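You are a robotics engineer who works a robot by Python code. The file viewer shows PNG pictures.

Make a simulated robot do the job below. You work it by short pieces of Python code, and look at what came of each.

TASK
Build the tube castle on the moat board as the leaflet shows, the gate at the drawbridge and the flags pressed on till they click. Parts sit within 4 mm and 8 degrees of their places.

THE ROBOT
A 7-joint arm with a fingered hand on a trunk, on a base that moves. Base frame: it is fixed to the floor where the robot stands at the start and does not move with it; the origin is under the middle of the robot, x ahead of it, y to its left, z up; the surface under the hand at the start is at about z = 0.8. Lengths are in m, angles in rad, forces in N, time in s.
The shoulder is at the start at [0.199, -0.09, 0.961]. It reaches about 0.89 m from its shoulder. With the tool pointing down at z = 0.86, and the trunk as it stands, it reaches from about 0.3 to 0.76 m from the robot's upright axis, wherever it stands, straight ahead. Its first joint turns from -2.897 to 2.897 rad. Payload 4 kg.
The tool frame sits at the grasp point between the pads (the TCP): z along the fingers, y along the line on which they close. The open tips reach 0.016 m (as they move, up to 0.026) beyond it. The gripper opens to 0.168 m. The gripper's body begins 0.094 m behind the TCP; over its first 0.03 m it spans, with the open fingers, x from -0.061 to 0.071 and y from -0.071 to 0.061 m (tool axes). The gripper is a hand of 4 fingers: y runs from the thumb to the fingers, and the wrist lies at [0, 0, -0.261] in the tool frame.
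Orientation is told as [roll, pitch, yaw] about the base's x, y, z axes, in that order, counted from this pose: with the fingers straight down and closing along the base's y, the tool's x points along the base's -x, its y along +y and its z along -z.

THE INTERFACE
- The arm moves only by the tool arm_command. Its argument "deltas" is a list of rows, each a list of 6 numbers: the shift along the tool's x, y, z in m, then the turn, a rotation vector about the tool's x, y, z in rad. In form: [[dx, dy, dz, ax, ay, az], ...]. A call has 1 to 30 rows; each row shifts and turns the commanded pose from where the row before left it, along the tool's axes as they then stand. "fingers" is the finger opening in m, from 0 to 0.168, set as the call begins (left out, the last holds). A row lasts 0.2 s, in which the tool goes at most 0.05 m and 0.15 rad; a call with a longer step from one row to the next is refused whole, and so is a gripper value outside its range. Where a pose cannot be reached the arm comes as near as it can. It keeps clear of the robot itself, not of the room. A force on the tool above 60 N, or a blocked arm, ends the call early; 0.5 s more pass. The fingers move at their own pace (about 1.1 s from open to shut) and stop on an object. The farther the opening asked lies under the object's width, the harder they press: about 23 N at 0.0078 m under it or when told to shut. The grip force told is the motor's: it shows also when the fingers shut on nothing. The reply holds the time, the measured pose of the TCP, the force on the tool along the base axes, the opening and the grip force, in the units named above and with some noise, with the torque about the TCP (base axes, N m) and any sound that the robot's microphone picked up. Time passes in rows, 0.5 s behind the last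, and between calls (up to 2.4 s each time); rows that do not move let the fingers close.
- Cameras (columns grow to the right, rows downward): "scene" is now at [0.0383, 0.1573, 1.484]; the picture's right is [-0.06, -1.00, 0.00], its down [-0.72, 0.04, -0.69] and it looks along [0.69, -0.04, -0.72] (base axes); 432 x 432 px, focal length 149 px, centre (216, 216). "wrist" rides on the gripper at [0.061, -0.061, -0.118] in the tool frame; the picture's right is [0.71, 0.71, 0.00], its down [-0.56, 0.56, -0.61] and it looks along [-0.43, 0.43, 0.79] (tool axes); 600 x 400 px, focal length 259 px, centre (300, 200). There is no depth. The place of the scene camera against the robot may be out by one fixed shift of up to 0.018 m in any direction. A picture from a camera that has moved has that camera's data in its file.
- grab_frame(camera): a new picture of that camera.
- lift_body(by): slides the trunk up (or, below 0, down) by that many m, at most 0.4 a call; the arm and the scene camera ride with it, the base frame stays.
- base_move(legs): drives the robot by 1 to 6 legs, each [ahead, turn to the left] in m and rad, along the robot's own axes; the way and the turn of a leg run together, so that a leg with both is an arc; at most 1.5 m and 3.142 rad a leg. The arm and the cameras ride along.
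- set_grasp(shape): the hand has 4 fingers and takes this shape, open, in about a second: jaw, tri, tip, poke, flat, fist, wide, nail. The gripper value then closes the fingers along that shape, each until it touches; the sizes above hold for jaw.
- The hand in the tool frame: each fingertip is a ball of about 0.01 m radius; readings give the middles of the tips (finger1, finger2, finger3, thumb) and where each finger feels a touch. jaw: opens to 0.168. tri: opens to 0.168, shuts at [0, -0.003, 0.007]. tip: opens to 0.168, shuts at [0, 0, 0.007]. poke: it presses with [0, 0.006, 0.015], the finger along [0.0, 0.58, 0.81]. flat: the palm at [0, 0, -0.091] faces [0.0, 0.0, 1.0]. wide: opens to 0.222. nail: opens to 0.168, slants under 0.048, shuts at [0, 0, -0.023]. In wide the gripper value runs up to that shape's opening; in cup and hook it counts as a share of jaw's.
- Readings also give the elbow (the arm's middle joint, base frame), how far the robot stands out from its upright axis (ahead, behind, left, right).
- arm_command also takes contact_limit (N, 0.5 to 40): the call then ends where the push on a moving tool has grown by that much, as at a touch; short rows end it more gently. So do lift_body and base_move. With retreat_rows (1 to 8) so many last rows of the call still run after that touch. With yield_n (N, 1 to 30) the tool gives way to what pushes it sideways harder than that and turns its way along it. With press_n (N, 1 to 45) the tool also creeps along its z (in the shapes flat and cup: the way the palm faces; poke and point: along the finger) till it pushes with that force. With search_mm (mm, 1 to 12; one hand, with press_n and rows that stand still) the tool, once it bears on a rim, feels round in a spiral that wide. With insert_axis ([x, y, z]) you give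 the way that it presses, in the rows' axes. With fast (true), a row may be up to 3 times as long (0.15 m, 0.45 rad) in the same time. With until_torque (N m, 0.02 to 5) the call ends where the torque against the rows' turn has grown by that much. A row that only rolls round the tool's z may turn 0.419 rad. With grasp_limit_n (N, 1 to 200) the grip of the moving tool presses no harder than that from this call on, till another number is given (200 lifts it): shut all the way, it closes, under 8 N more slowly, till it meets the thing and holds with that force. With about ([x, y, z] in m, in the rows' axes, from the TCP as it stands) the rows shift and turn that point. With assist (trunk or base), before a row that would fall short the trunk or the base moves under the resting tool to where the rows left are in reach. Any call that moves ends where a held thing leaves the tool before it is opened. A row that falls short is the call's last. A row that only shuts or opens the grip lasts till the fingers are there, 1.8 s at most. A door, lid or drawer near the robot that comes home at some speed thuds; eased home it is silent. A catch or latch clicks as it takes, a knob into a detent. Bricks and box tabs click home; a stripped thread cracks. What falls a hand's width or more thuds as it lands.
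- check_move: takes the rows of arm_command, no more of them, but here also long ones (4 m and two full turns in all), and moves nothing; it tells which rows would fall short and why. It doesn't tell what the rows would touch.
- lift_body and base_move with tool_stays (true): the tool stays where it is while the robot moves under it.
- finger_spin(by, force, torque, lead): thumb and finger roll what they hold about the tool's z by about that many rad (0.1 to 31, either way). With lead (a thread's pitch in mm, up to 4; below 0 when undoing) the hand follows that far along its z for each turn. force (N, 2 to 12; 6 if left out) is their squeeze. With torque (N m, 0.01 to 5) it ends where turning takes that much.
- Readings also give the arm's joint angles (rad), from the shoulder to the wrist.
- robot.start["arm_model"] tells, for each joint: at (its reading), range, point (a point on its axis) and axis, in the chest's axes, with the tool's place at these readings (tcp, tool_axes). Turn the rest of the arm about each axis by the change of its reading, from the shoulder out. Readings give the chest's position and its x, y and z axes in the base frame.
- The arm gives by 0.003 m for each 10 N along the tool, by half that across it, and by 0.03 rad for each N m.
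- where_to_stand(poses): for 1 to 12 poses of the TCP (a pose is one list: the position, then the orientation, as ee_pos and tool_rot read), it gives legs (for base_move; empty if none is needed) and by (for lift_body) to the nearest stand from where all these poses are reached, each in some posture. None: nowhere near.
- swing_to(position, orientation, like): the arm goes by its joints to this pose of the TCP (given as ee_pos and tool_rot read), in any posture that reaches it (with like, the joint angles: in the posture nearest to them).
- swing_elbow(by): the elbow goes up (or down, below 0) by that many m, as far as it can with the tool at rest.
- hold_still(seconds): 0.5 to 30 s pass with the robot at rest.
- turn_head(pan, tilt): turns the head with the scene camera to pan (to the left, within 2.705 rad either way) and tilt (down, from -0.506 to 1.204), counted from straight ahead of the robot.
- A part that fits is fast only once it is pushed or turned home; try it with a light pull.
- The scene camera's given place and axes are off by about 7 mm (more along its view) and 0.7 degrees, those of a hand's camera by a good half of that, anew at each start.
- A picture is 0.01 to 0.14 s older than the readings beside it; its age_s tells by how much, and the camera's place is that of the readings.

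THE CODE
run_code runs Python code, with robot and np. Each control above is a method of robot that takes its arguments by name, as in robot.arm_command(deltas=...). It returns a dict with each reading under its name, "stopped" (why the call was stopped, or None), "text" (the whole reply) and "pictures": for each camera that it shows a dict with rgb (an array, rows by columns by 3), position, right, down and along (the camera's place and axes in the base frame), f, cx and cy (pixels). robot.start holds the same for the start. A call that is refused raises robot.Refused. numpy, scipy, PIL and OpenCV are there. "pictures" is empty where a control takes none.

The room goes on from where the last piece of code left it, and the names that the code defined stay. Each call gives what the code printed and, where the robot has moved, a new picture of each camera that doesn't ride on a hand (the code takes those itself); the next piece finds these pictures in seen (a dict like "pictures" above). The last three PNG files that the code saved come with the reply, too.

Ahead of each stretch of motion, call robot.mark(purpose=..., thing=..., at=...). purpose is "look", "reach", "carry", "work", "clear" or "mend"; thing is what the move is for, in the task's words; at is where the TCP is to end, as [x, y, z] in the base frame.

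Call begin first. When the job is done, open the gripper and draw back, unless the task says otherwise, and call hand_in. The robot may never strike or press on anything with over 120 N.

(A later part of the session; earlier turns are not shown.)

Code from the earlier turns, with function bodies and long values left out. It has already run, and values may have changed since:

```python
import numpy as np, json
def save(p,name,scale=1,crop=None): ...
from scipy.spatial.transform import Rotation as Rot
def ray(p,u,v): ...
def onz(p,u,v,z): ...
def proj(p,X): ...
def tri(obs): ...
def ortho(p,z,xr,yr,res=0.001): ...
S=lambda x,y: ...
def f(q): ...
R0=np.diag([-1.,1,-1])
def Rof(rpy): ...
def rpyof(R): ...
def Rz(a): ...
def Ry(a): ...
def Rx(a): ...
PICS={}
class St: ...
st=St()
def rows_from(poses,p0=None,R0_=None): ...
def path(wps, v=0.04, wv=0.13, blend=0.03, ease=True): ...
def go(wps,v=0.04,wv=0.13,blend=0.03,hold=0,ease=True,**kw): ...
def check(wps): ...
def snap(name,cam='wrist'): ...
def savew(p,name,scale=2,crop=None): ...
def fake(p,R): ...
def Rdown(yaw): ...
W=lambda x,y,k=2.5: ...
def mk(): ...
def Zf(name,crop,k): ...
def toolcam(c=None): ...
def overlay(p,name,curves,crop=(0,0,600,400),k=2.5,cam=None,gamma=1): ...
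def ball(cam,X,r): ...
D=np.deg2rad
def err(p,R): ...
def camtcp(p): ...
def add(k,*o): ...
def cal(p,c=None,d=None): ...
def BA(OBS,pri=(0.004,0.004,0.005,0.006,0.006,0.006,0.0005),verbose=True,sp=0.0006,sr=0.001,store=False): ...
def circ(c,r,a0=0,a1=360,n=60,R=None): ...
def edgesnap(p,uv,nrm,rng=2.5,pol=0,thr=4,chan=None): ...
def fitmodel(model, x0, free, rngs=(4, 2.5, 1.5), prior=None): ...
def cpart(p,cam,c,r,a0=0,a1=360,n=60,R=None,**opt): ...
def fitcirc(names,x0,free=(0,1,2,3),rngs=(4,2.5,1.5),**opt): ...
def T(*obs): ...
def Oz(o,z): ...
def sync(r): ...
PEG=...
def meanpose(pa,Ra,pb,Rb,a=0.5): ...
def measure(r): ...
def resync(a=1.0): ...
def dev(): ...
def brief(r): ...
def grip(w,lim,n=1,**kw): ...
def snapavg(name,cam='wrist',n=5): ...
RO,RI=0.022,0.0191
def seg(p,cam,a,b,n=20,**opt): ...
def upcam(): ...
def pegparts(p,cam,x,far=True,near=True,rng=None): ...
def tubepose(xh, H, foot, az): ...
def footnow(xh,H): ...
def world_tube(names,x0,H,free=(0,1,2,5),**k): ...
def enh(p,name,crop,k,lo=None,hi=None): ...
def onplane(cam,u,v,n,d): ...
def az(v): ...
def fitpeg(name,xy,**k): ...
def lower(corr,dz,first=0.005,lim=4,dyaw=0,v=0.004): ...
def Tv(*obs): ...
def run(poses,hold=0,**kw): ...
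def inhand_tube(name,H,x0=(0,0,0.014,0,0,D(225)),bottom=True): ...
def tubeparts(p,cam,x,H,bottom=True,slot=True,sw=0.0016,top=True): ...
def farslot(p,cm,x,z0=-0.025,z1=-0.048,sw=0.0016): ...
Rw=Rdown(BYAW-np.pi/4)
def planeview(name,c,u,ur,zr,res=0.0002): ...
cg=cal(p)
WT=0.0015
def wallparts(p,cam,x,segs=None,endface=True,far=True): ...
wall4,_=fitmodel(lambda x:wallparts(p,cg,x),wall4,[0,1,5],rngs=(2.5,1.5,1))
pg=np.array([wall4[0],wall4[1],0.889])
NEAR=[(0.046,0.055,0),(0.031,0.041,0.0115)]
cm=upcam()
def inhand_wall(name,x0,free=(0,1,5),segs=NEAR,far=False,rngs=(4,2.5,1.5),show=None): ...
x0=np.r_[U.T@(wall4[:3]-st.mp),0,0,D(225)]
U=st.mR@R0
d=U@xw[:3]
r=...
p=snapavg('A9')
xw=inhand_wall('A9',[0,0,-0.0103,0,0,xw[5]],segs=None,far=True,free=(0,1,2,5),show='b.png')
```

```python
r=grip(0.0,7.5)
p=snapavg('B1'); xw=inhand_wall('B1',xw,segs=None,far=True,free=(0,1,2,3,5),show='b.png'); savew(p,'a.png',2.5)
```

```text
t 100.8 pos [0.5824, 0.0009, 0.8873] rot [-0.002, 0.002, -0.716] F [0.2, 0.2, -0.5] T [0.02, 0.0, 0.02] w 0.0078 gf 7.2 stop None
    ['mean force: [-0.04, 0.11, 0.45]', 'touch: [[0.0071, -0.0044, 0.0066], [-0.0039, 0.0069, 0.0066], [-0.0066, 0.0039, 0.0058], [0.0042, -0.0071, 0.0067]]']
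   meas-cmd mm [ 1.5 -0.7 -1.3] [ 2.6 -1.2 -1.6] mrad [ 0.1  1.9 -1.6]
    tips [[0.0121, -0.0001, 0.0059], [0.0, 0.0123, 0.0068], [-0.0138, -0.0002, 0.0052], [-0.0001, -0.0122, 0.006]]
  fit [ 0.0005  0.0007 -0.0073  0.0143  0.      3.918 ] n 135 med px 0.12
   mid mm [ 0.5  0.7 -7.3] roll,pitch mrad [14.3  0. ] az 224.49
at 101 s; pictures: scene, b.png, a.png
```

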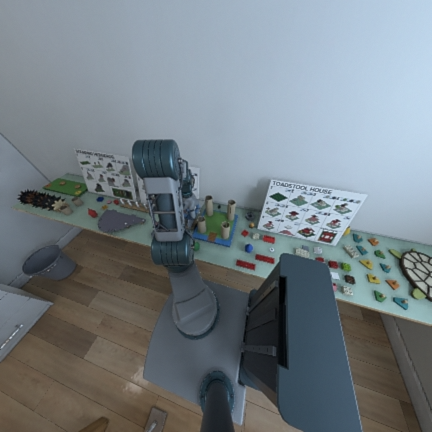

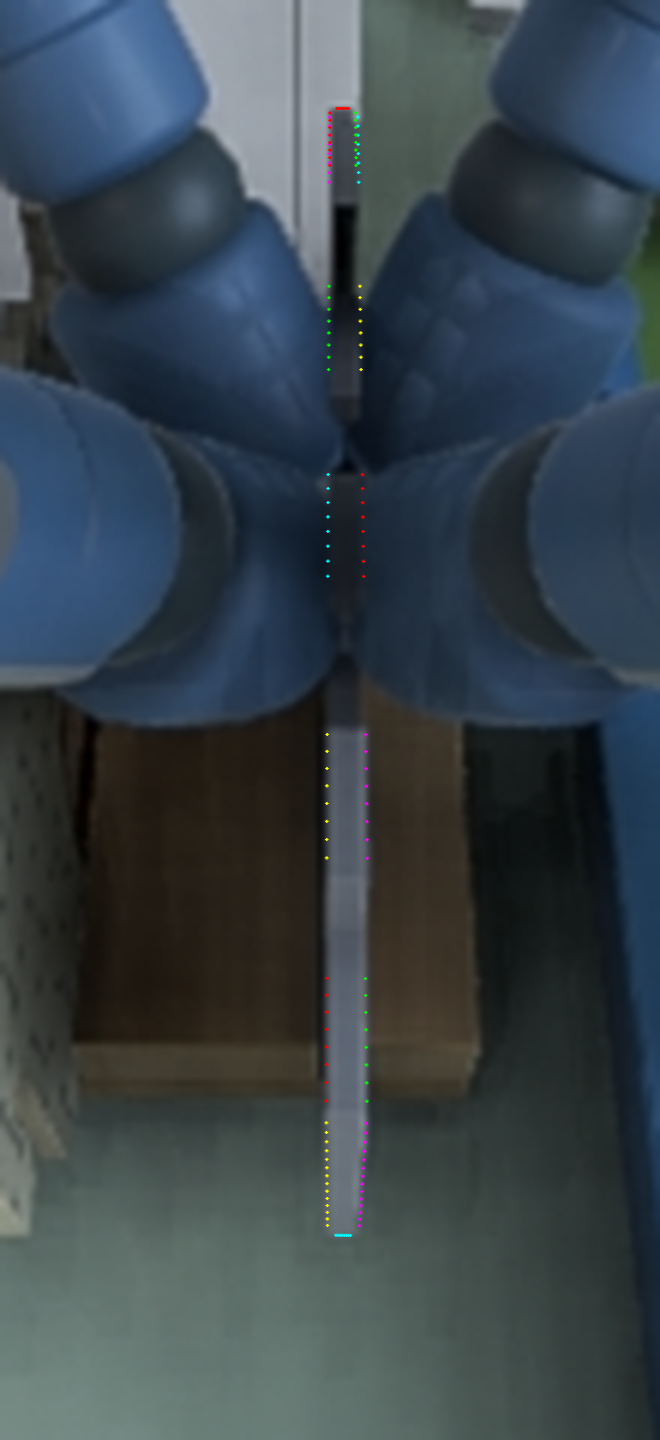

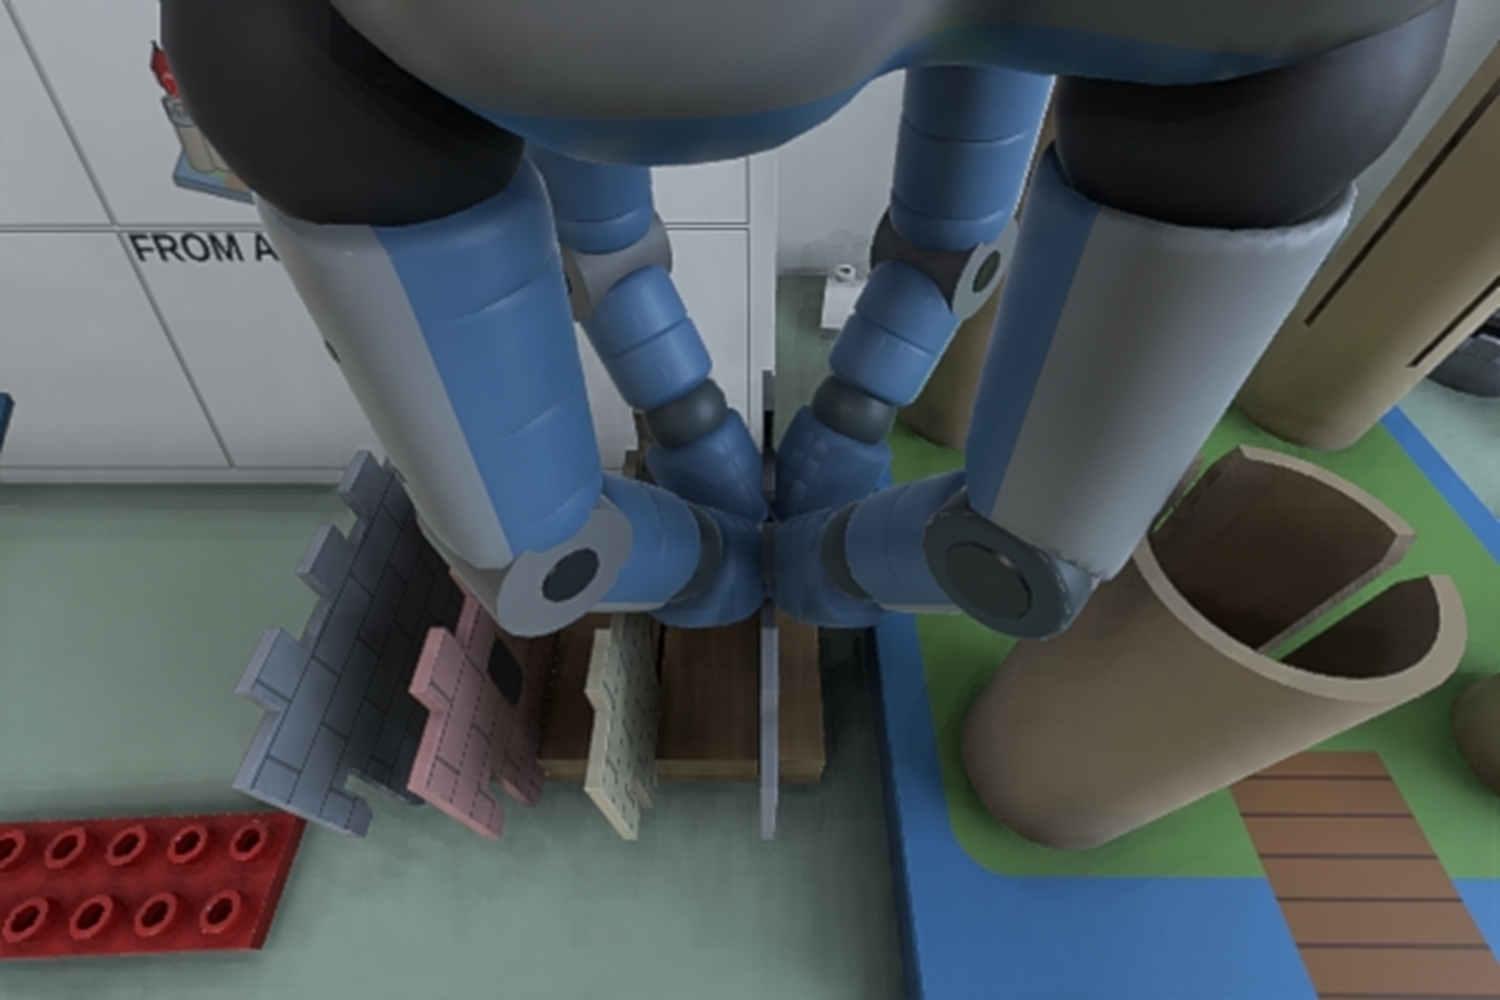

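```python
midR=(PEG['FR']+PEG['BR'])/2
robot.mark(purpose='carry',thing='grey side wall',at=[*midR,0.899])
r=go([(st.p+[0,0,0.025],None)],v=0.012,ease=False)
r=go([(st.p+[0,0,0.135],None),([0.625,-0.19,1.058],Rw),([*midR,1.058],Rw),([*midR,1.042],Rw)],blend=0.04,hold=3)
p=snapavg('B2'); xw=inhand_wall('B2',xw,segs=None,far=True,free=(0,1,2,3,5),show='b.png'); savew(p,'a.png',2.5)
```

```text
t 101.8 pos [0.5808, 0.0021, 0.9134] rot [-0.002, 0.0, -0.716] F [0.0, 0.5, -0.2] T [0.04, 0.02, -0.01] w 0.0084 gf 7.7 stop None
    ['touch: [[0.0069, -0.0036, 0.0059], [-0.004, 0.0069, 0.0061], [-0.0065, 0.0044, 0.0059], [0.0045, -0.0063, 0.0058]]']
   meas-cmd mm [-0.1  0.5 -0.2] [-1.1  1.7  0.3] mrad [-0.8  0.3 -1.6]
t 104.6 pos [0.6324, -0.2091, 1.0393] rot [-0.002, 0.002, -0.716] F [-0.4, -0.1, -0.7] T [0.01, 0.02, -0.02] w 0.0085 gf 7.4 stop None
    ['mean force: [-0.25, 0.28, -0.36]', 'touch: [[0.0068, -0.0032, 0.0049], [-0.004, 0.0068, 0.006], [-0.0068, 0.0037, 0.0057], [0.0046, -0.0066, 0.005]]']
   meas-cmd mm [ 0.3 -1.4 -2.7] [-0.8 -0.1 -1.6] mrad [ 0.5  2.2 -1.3]
  fit [ 0.0004  0.0006 -0.0072  0.0121  0.      3.9158] n 132 med px 0.1
   mid mm [ 0.4  0.6 -7.2] roll,pitch mrad [12.1  0. ] az 224.36
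at 105 s; pictures: scene, b.png, a.png
```

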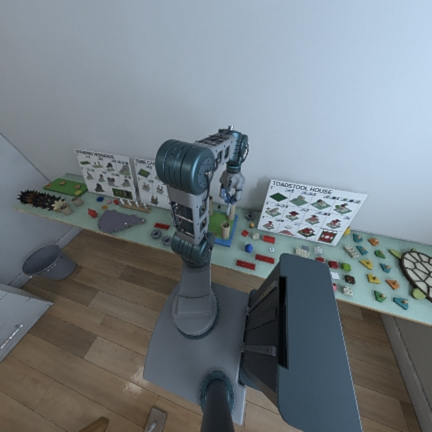

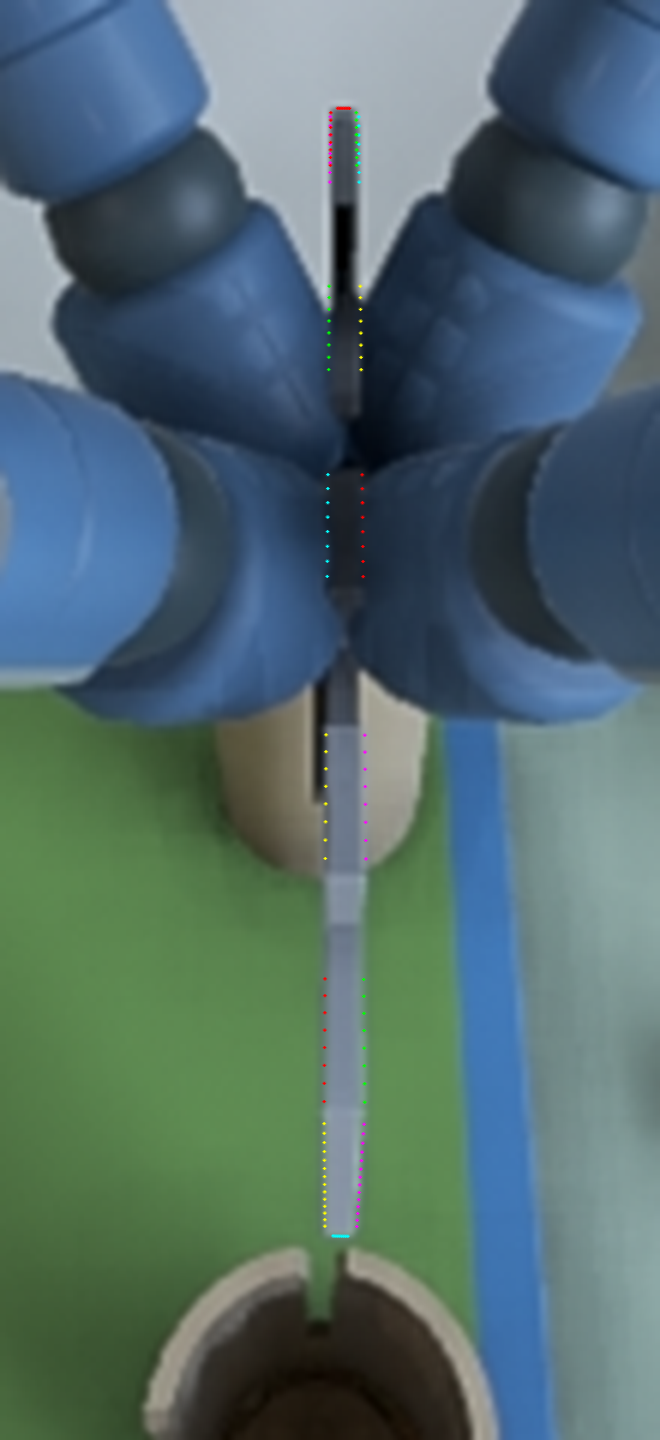

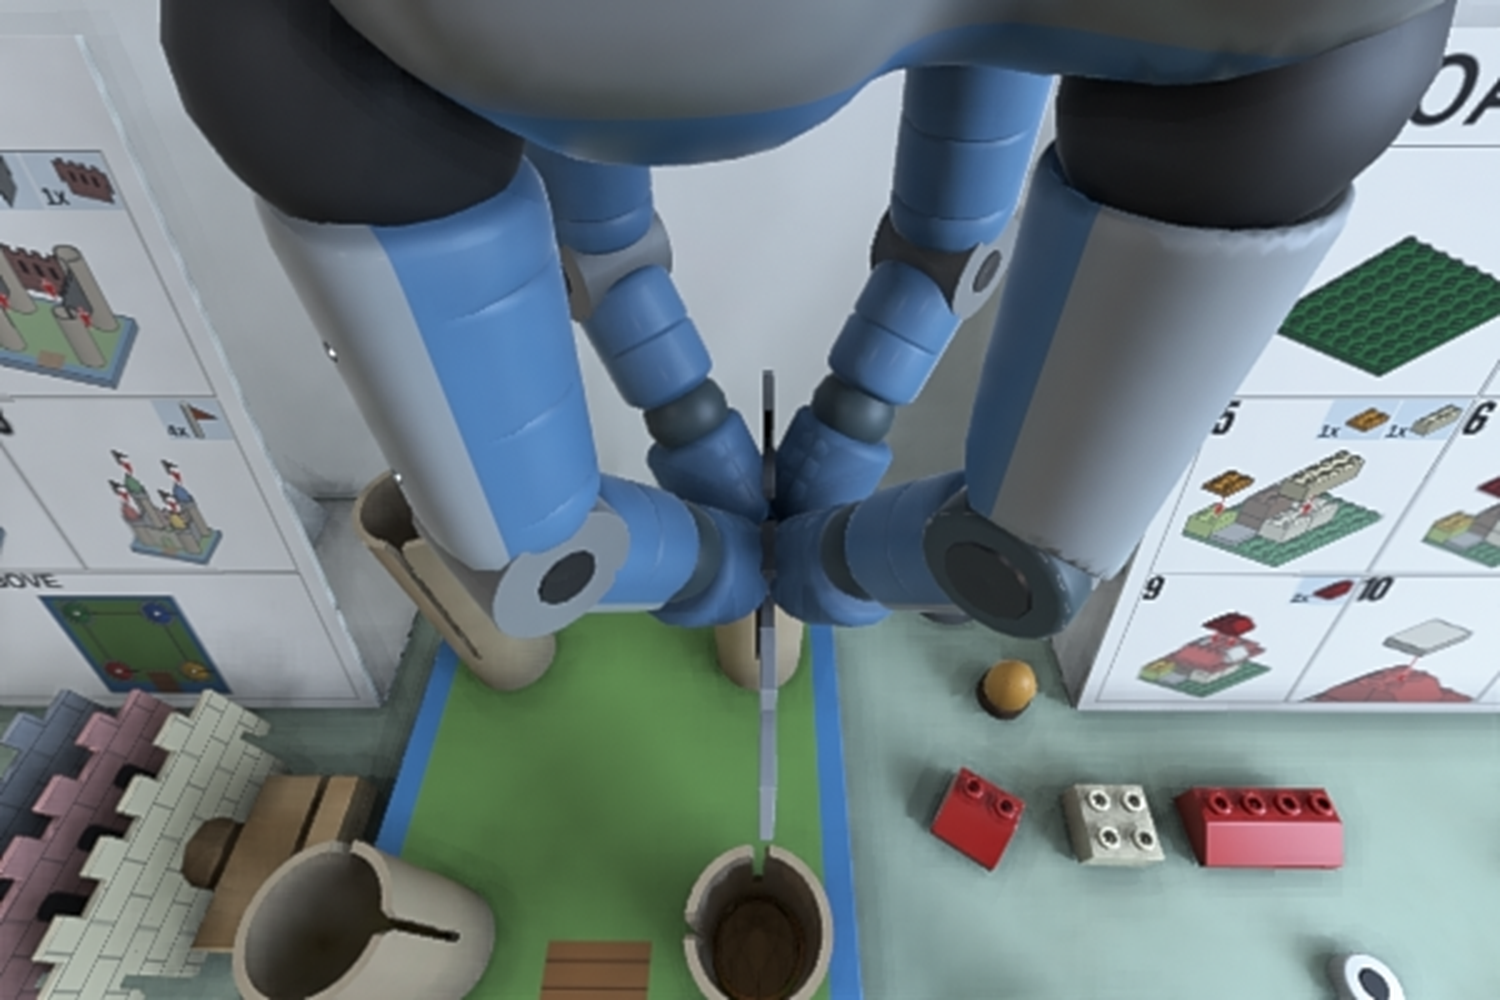

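```python
HT=dict(FL=0.922,FR=0.922,BL=0.957,BR=0.957)
def wallworld(xw):
    U=st.mR@R0; Rt=U@Rz(xw[5])@Rot.from_rotvec([xw[3],xw[4],0]).as_matrix(); return st.mp+U@xw[:3],Rt
def seen_off(name,key):
    x=fitcirc([name],[*PEG[key],HT[key],RI],free=(0,1),pol=1,rngs=(4,2,1.5)); o=x[:2]-PEG[key]; print('   ',key,'seen-known mm',np.round(o*1000,1)); return o
def wallreport(xw,near,far,off=(0,0)):
    c,Rt=wallworld(xw); a=PEG[near]+off; b=PEG[far]+off; u=(a-b)/np.linalg.norm(a-b); n=np.array([-u[1],u[0]]); m=(a+b)/2
    out={}
    for nm,v in dict(nearhook=(0.051,0,-0.0445),farhook=(-0.051,0,-0.0445),neartop=(0.051,0,0),fartop=(-0.051,0,0),bottom=(0,0,-0.069)).items():
        q=c+Rt@np.array(v); out[nm]=np.array([(q[:2]-m)@u-v[0],(q[:2]-m)@n,q[2]]); print('   ',nm,'along,side mm',np.round(out[nm][:2]*1000,1),'z',round(q[2],4))
    return out,u,n,m
def walltarget(xw,near,far,zsh,off=(0,0),k=1.0):
    # commanded pose that brings the held wall (as now measured) onto the line between the towers, shoulder at zsh
    c,Rt=wallworld(xw); a=PEG[near]+off; b=PEG[far]+off; Rd=Rz(np.arctan2(*(a-b)[::-1])); dR=Rd@Rt.T
    dR=Rot.from_rotvec(k*Rot.from_matrix(dR).as_rotvec()).as_matrix()
    h=np.array([0,0,-0.04]); q=c+Rt@h; qd=np.r_[(a+b)/2,zsh]+h
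    newm=qd+dR@(st.mp-q)
    return st.p+(newm-st.mp),dR@st.R
off=seen_off('B2','FR'); wallreport(xw,'FR','BR',off)
pp,Rp=walltarget(xw,'FR','BR',0.957+0.0445+0.003,off); print(pp-st.p)
r=go([([pp[0],pp[1],st.p[2]-0.003],Rp),(pp,Rp)],v=0.005,blend=0,ease=False,contact_limit=2.5,hold=2)
p=snapavg('B3_'); xw=inhand_wall('B3_',xw,segs=None,far=True,free=(0,1,2,3,5),show='b.png'); off=seen_off('B3_','FR'); wallreport(xw,'FR','BR',off); savew(p,'a.png',2.5)
```

```text
fit [ 0.5652 -0.2114  0.922   0.0191] n 49 med px 0.2
    FR seen-known mm [0.3 1.3]
    nearhook along,side mm [0.  1.6] z 0.9883
    farhook along,side mm [0.1 3.2] z 0.9881
    neartop along,side mm [-0.1  1.1] z 1.0328
    fartop along,side mm [-0.1  2.7] z 1.0326
    bottom along,side mm [0.1 2.7] z 0.9637
[-0.0002  0.0018 -0.0282]
t 106.4 pos [0.6325, -0.2074, 1.0143] rot [0.01, 0.004, -0.699] F [0.8, 1.1, -0.9] T [0.02, 0.02, -0.01] w 0.0085 gf 7.5 stop None
    ['mean force: [0.07, -0.49, -0.26]', 'touch: [[0.0078, -0.0041, 0.0065], [-0.004, 0.0073, 0.0061], [-0.0075, 0.0042, 0.0064], [0.0039, -0.007, 0.0059]]']
   meas-cmd mm [ 0.7 -1.5  0.5] [ 0.3  1.1 -0.5] mrad [-0.6 -2.6  0.5]
  fit [ 0.0005  0.0006 -0.0072  0.0201  0.      3.9151] n 135 med px 0.14
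   mid mm [ 0.5  0.6 -7.2] roll,pitch mrad [20.1  0. ] az 224.32
  fit [ 0.5646 -0.212   0.922   0.0191] n 44 med px 0.24
    FR seen-known mm [-0.3  0.7]
    nearhook along,side mm [-1.6 -0.6] z 0.9619
    farhook along,side mm [-1.6 -0.7] z 0.9624
    neartop along,side mm [-1.4 -1. ] z 1.0064
    fartop along,side mm [-1.4 -1.1] z 1.0069
    bottom along,side mm [-1.8 -0.4] z 0.9376
at 107 s; pictures: scene, b.png, a.png
```

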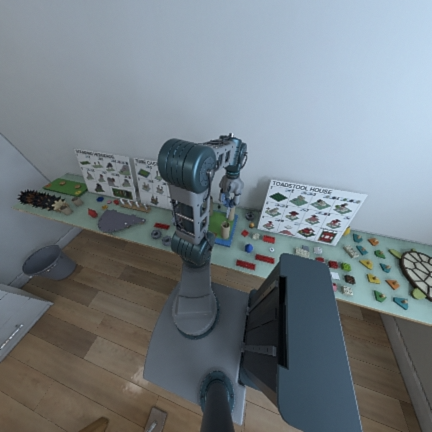

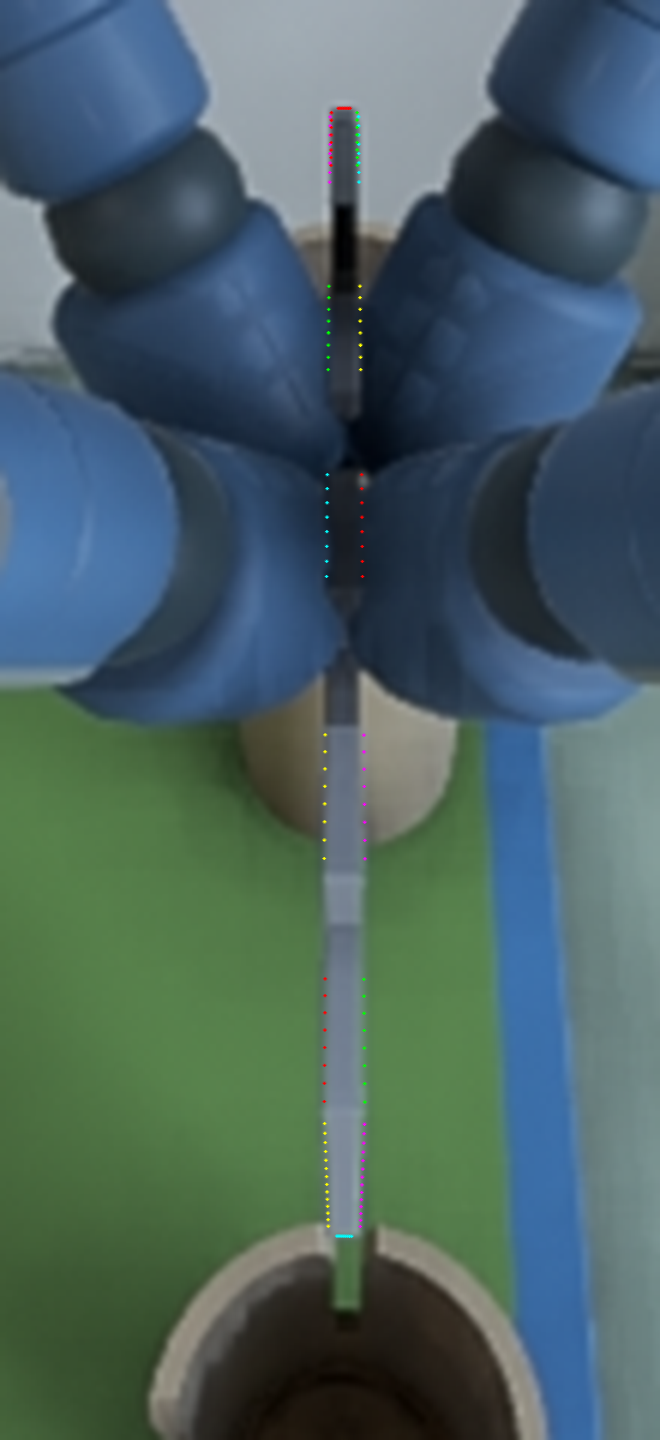

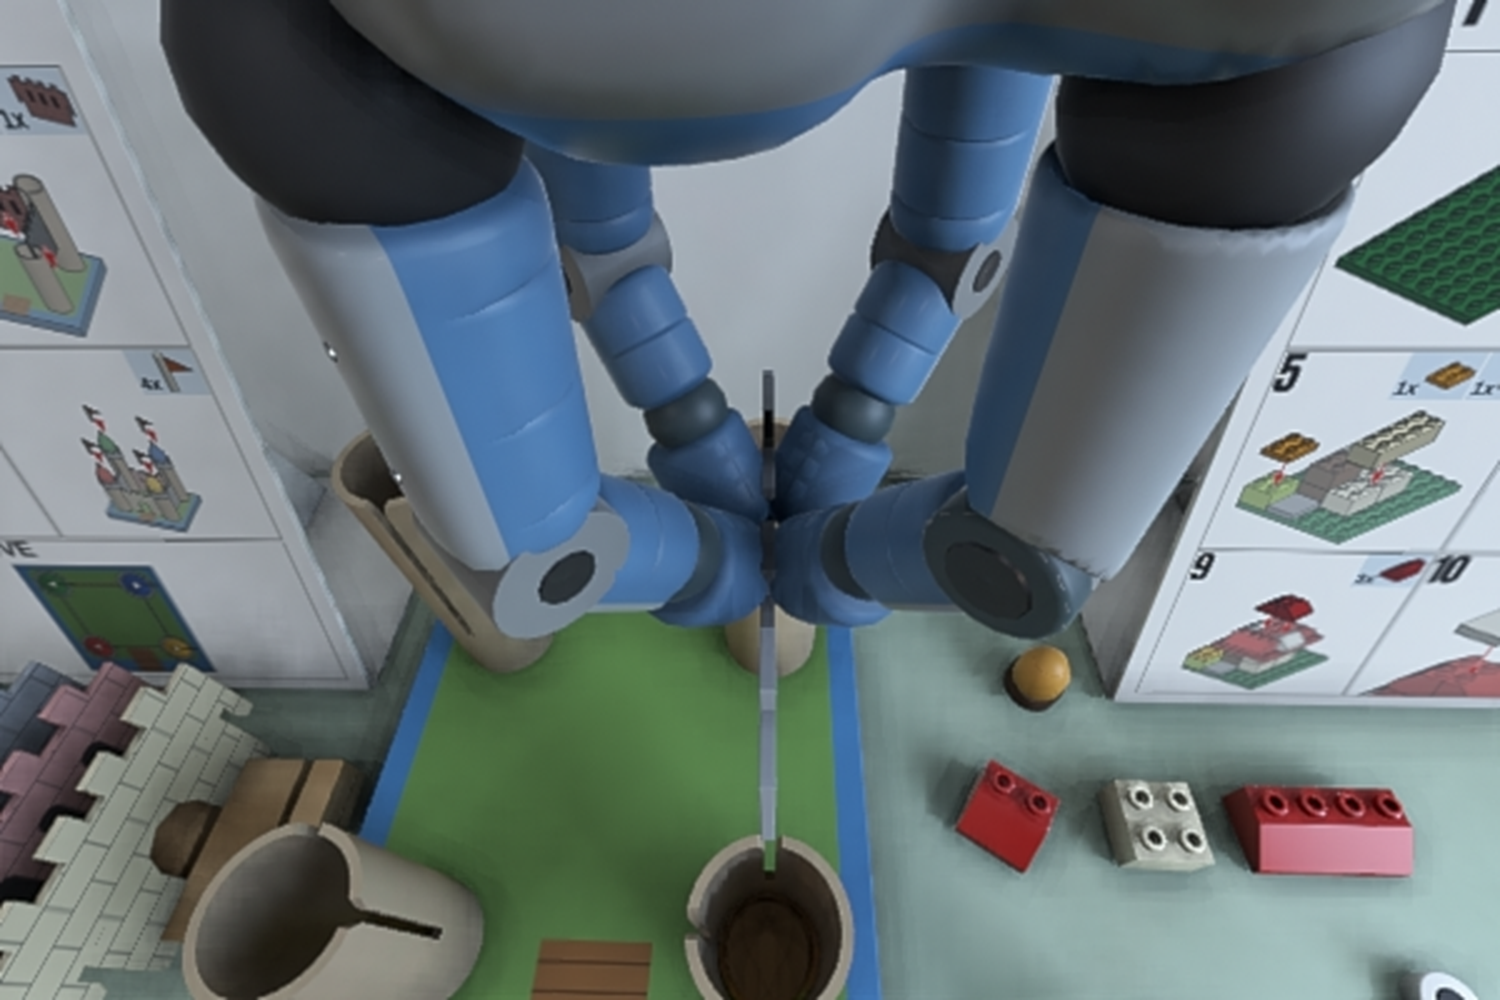

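```python
pp,Rp=walltarget(xw,'FR','BR',0.922+0.0445+0.002,off*0.7,k=0.5); print(pp-st.p)
r=go([([pp[0],pp[1],st.p[2]-0.002],Rp),(pp,Rp)],v=0.005,blend=0,ease=False,contact_limit=2.5,hold=2)
p=snapavg('B4'); xw=inhand_wall('B4',xw,segs=None,far=True,free=(0,1,2,3,5),show='b.png'); off=seen_off('B4','FR'); wallreport(xw,'FR','BR',off); savew(p,'a.png',2.5)
```

```text
[-0.0014 -0.0012 -0.0381]
t 108.7 pos [0.6308, -0.2075, 0.9739] rot [0.016, 0.013, -0.699] F [0.8, 0.3, 0.1] T [-0.02, -0.02, -0.02] w 0.0085 gf 7.5 stop None
    ['mean force: [-0.1, 0.11, 0.03]', 'touch: [[0.0067, -0.0048, 0.0062], [-0.0038, 0.0078, 0.0059], [-0.0074, 0.0044, 0.0062], [0.0034, -0.0067, 0.0059]]']
   meas-cmd mm [ 0.3 -0.4 -1.8] [ 0.   1.2 -0.2] mrad [ 4.3 -2.8  0.4]
  fit [ 0.0002  0.0003 -0.0068  0.0139  0.      3.9165] n 135 med px 0.19
   mid mm [ 0.2  0.3 -6.8] roll,pitch mrad [13.9  0. ] az 224.4
  fit [ 0.5645 -0.2108  0.922   0.0191] n 47 med px 0.25
    FR seen-known mm [-0.4  1.9]
    nearhook along,side mm [0.5 0.4] z 0.9233
    farhook along,side mm [0.5 0.2] z 0.9236
    neartop along,side mm [0.6 0.7] z 0.9678
    fartop along,side mm [0.6 0.5] z 0.9681
    bottom along,side mm [0.4 0.2] z 0.8989
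at 109 s; pictures: scene, b.png, a.png
```

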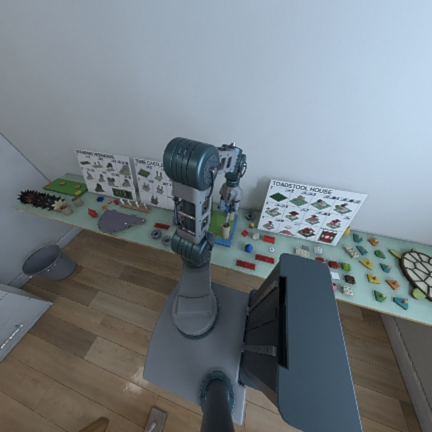

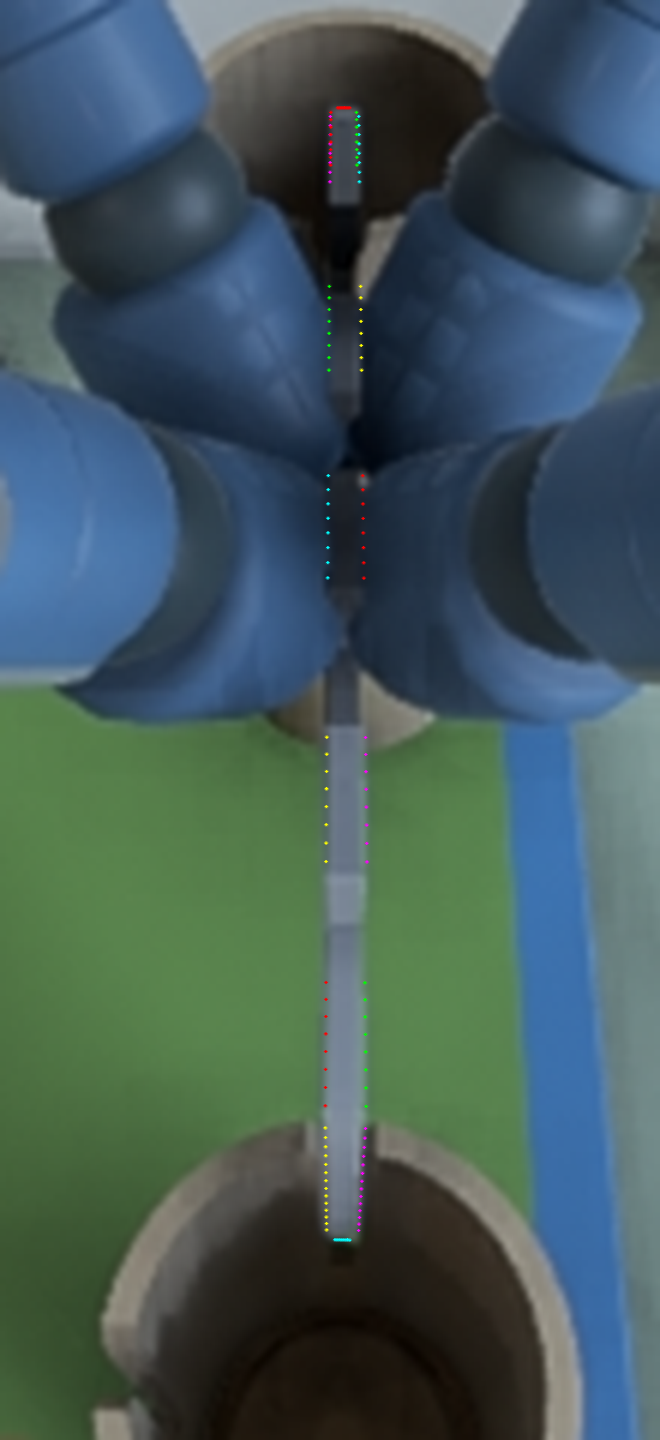

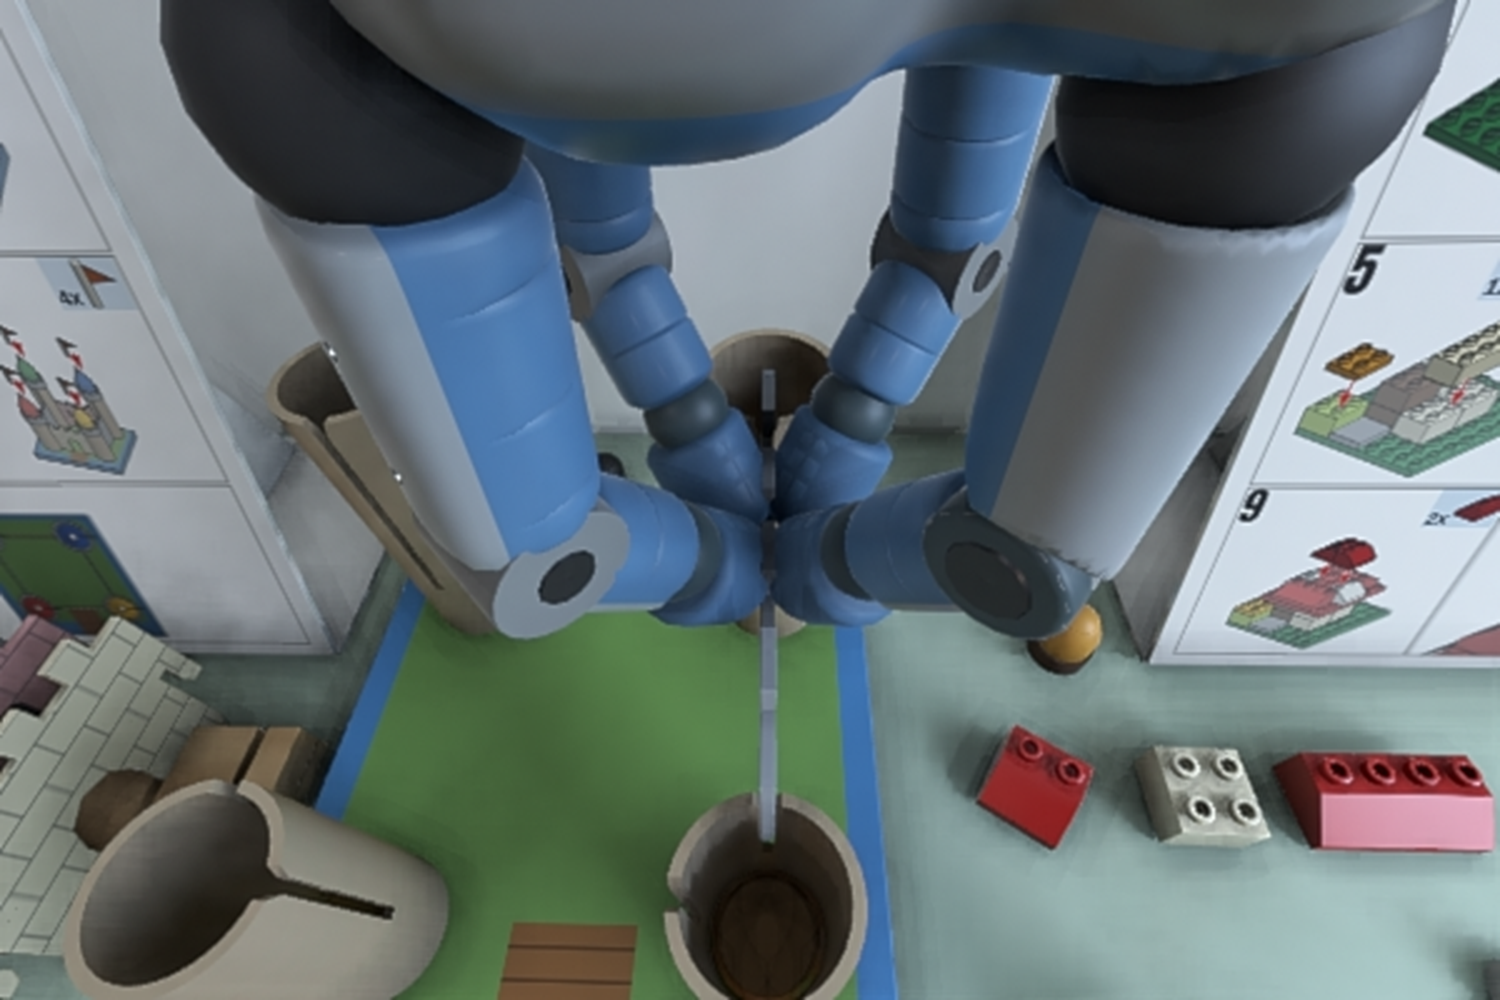

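```python
r=go([(st.p+[0,0,-0.080],None)],v=0.005,blend=0,ease=False,contact_limit=3)
p=snapavg('B5'); xw=inhand_wall('B5',xw,segs=None,far=True,free=(0,1,2,3,5),show='b.png'); off=seen_off('B5','FR'); wallreport(xw,'FR','BR',off); savew(p,'a.png',2.5)
```

```text
t 112.7 pos [0.6316, -0.2079, 0.8991] rot [0.016, 0.013, -0.699] F [-0.3, 0.4, 1.5] T [0.02, 0.01, 0.02] w 0.0077 gf 7.6 stop stopped in row 16: the force on the tool changed by as much as was asked; the commanded pose now lies on the row's line, as far along as the tool got
    ['touch: [[0.0072, -0.0038, 0.0064], [-0.0042, 0.0063, 0.0065], [-0.0073, 0.0037, 0.0054], [0.0039, -0.0067, 0.006]]', "stopped in row 16: the force on the tool changed by as much as was asked; the commanded pose now lies on the row's line, as far along as the tool got"]
   meas-cmd mm [ 1.1 -0.8 -0.1] [ 1.2 -1.   0.1] mrad [ 3.6 -2.8  0.1]
  fit [ 0.0007  0.0009 -0.0092  0.0041  0.      3.9151] n 125 med px 0.13
   mid mm [ 0.7  0.9 -9.2] roll,pitch mrad [4.1 0. ] az 224.32
  fit [ 0.5648 -0.2121  0.922   0.0191] n 28 med px 0.43
    FR seen-known mm [-0.1  0.6]
    nearhook along,side mm [-0.9 -0.1] z 0.8453
    farhook along,side mm [-0.9 -0.1] z 0.8456
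    neartop along,side mm [-0.8  0.6] z 0.8898
    fartop along,side mm [-0.8  0.6] z 0.8901
    bottom along,side mm [-1.  -0.5] z 0.821
at 113 s; pictures: scene, b.png, a.png
```

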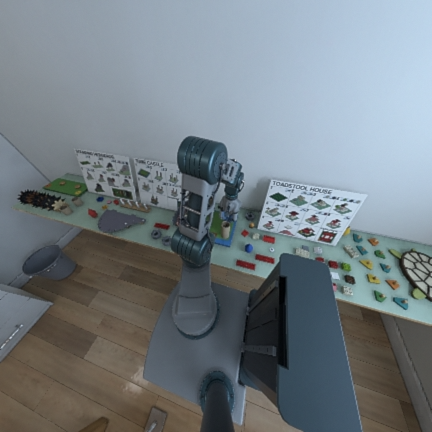

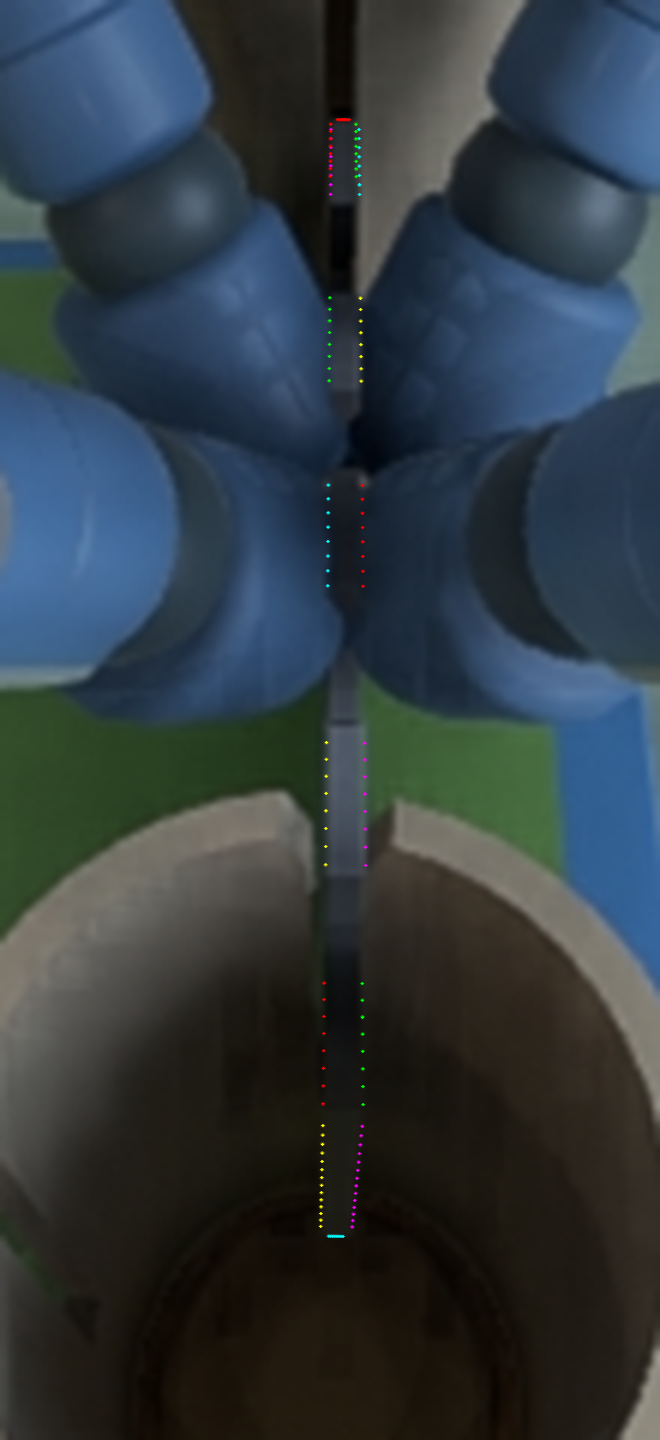

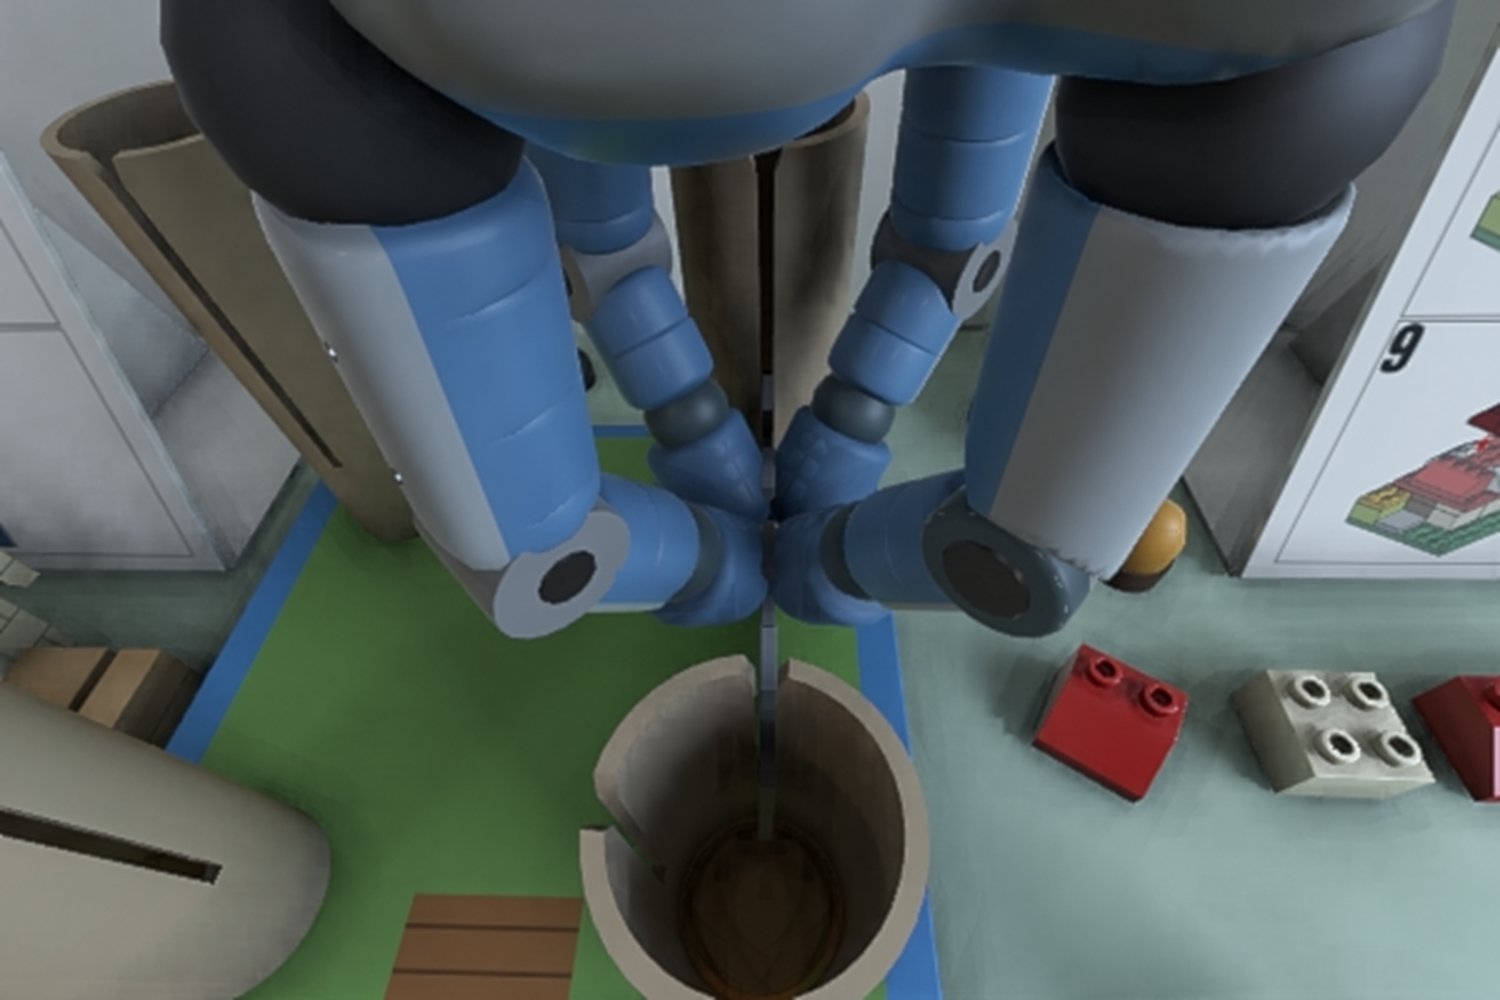

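```python
def release_up(thing,w,z,v=0.02):
    robot.mark(purpose='clear',thing=thing,at=[st.p[0],st.p[1],z])
    return go([(st.p+[0,0,0.001],None),([st.p[0],st.p[1],z],None)],v=v,fingers=w)
r=grip(0.022,7.5)
robot.mark(purpose='reach',thing='second grey side wall',at=[0.576,0.0972,0.888])
pg=np.array([0.576,0.0972,0.888])
r=go([([st.p[0],st.p[1],0.94],None)],v=0.02,ease=False)
r=go([([st.p[0],st.p[1],1.0],None),([0.59,0.0,1.0],Rw),(pg+[0,0,0.075],Rw),(pg+[0,0,0.026],Rw)],blend=0.02,v=0.035,hold=3)
p=snapavg('B6'); U=st.mR@R0; x0=np.r_[U.T@(np.r_[pg[:2],0.8787]-st.mp),0,0,D(225)]; print(x0)
xw=inhand_wall('B6',x0,segs=None,far=True,free=(0,1,2,5),show='b.png'); print(wallworld(xw)[0])
```

```text
t 113.7 pos [0.6315, -0.208, 0.8988] rot [0.016, 0.013, -0.699] F [-0.2, -0.5, 0.1] T [-0.01, 0.0, 0.01] w 0.0244 gf 0.0 stop None
    ['mean force: [0.17, 0.15, 0.81]']
   meas-cmd mm [ 1.  -0.9 -0.4] [ 1.1 -1.1 -0.2] mrad [ 3.6 -2.8 -0. ]
    tips [[0.0212, -0.0001, 0.0058], [0.0003, 0.0214, 0.0065], [-0.0212, 0.0, 0.0061], [0.0, -0.0213, 0.0064]]
t 114.7 pos [0.6289, -0.208, 0.938] rot [0.018, 0.011, -0.699] F [0.3, -0.5, 0.9] T [-0.02, 0.01, 0.02] w 0.0241 gf 0.1 stop None
   meas-cmd mm [-1.6 -0.9 -2. ] [ 0.3 -0.7 -1.9] mrad [ 3.1 -5.4  0.3]
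t 118.2 pos [0.5765, 0.0933, 0.9109] rot [0.002, 0.004, -0.718] F [-0.9, 0.8, 0.2] T [0.04, -0.01, -0.01] w 0.0241 gf 0.0 stop None
    ['mean force: [0.37, -0.08, -0.38]']
   meas-cmd mm [ 0.5 -3.9 -3.1] [-0.3 -2.4 -4.6] mrad [ 3.8  1.2 -4. ]
[-0.002   0.0023 -0.0314  0.      0.      3.927 ]
  fit [-0.001   0.0033 -0.0356  0.      0.      3.9317] n 136 med px 0.19
   mid mm [ -1.    3.3 -35.6] roll,pitch mrad [0. 0.] az 225.27
[0.5775 0.0973 0.8746]
at 118 s; pictures: scene, b.png
```

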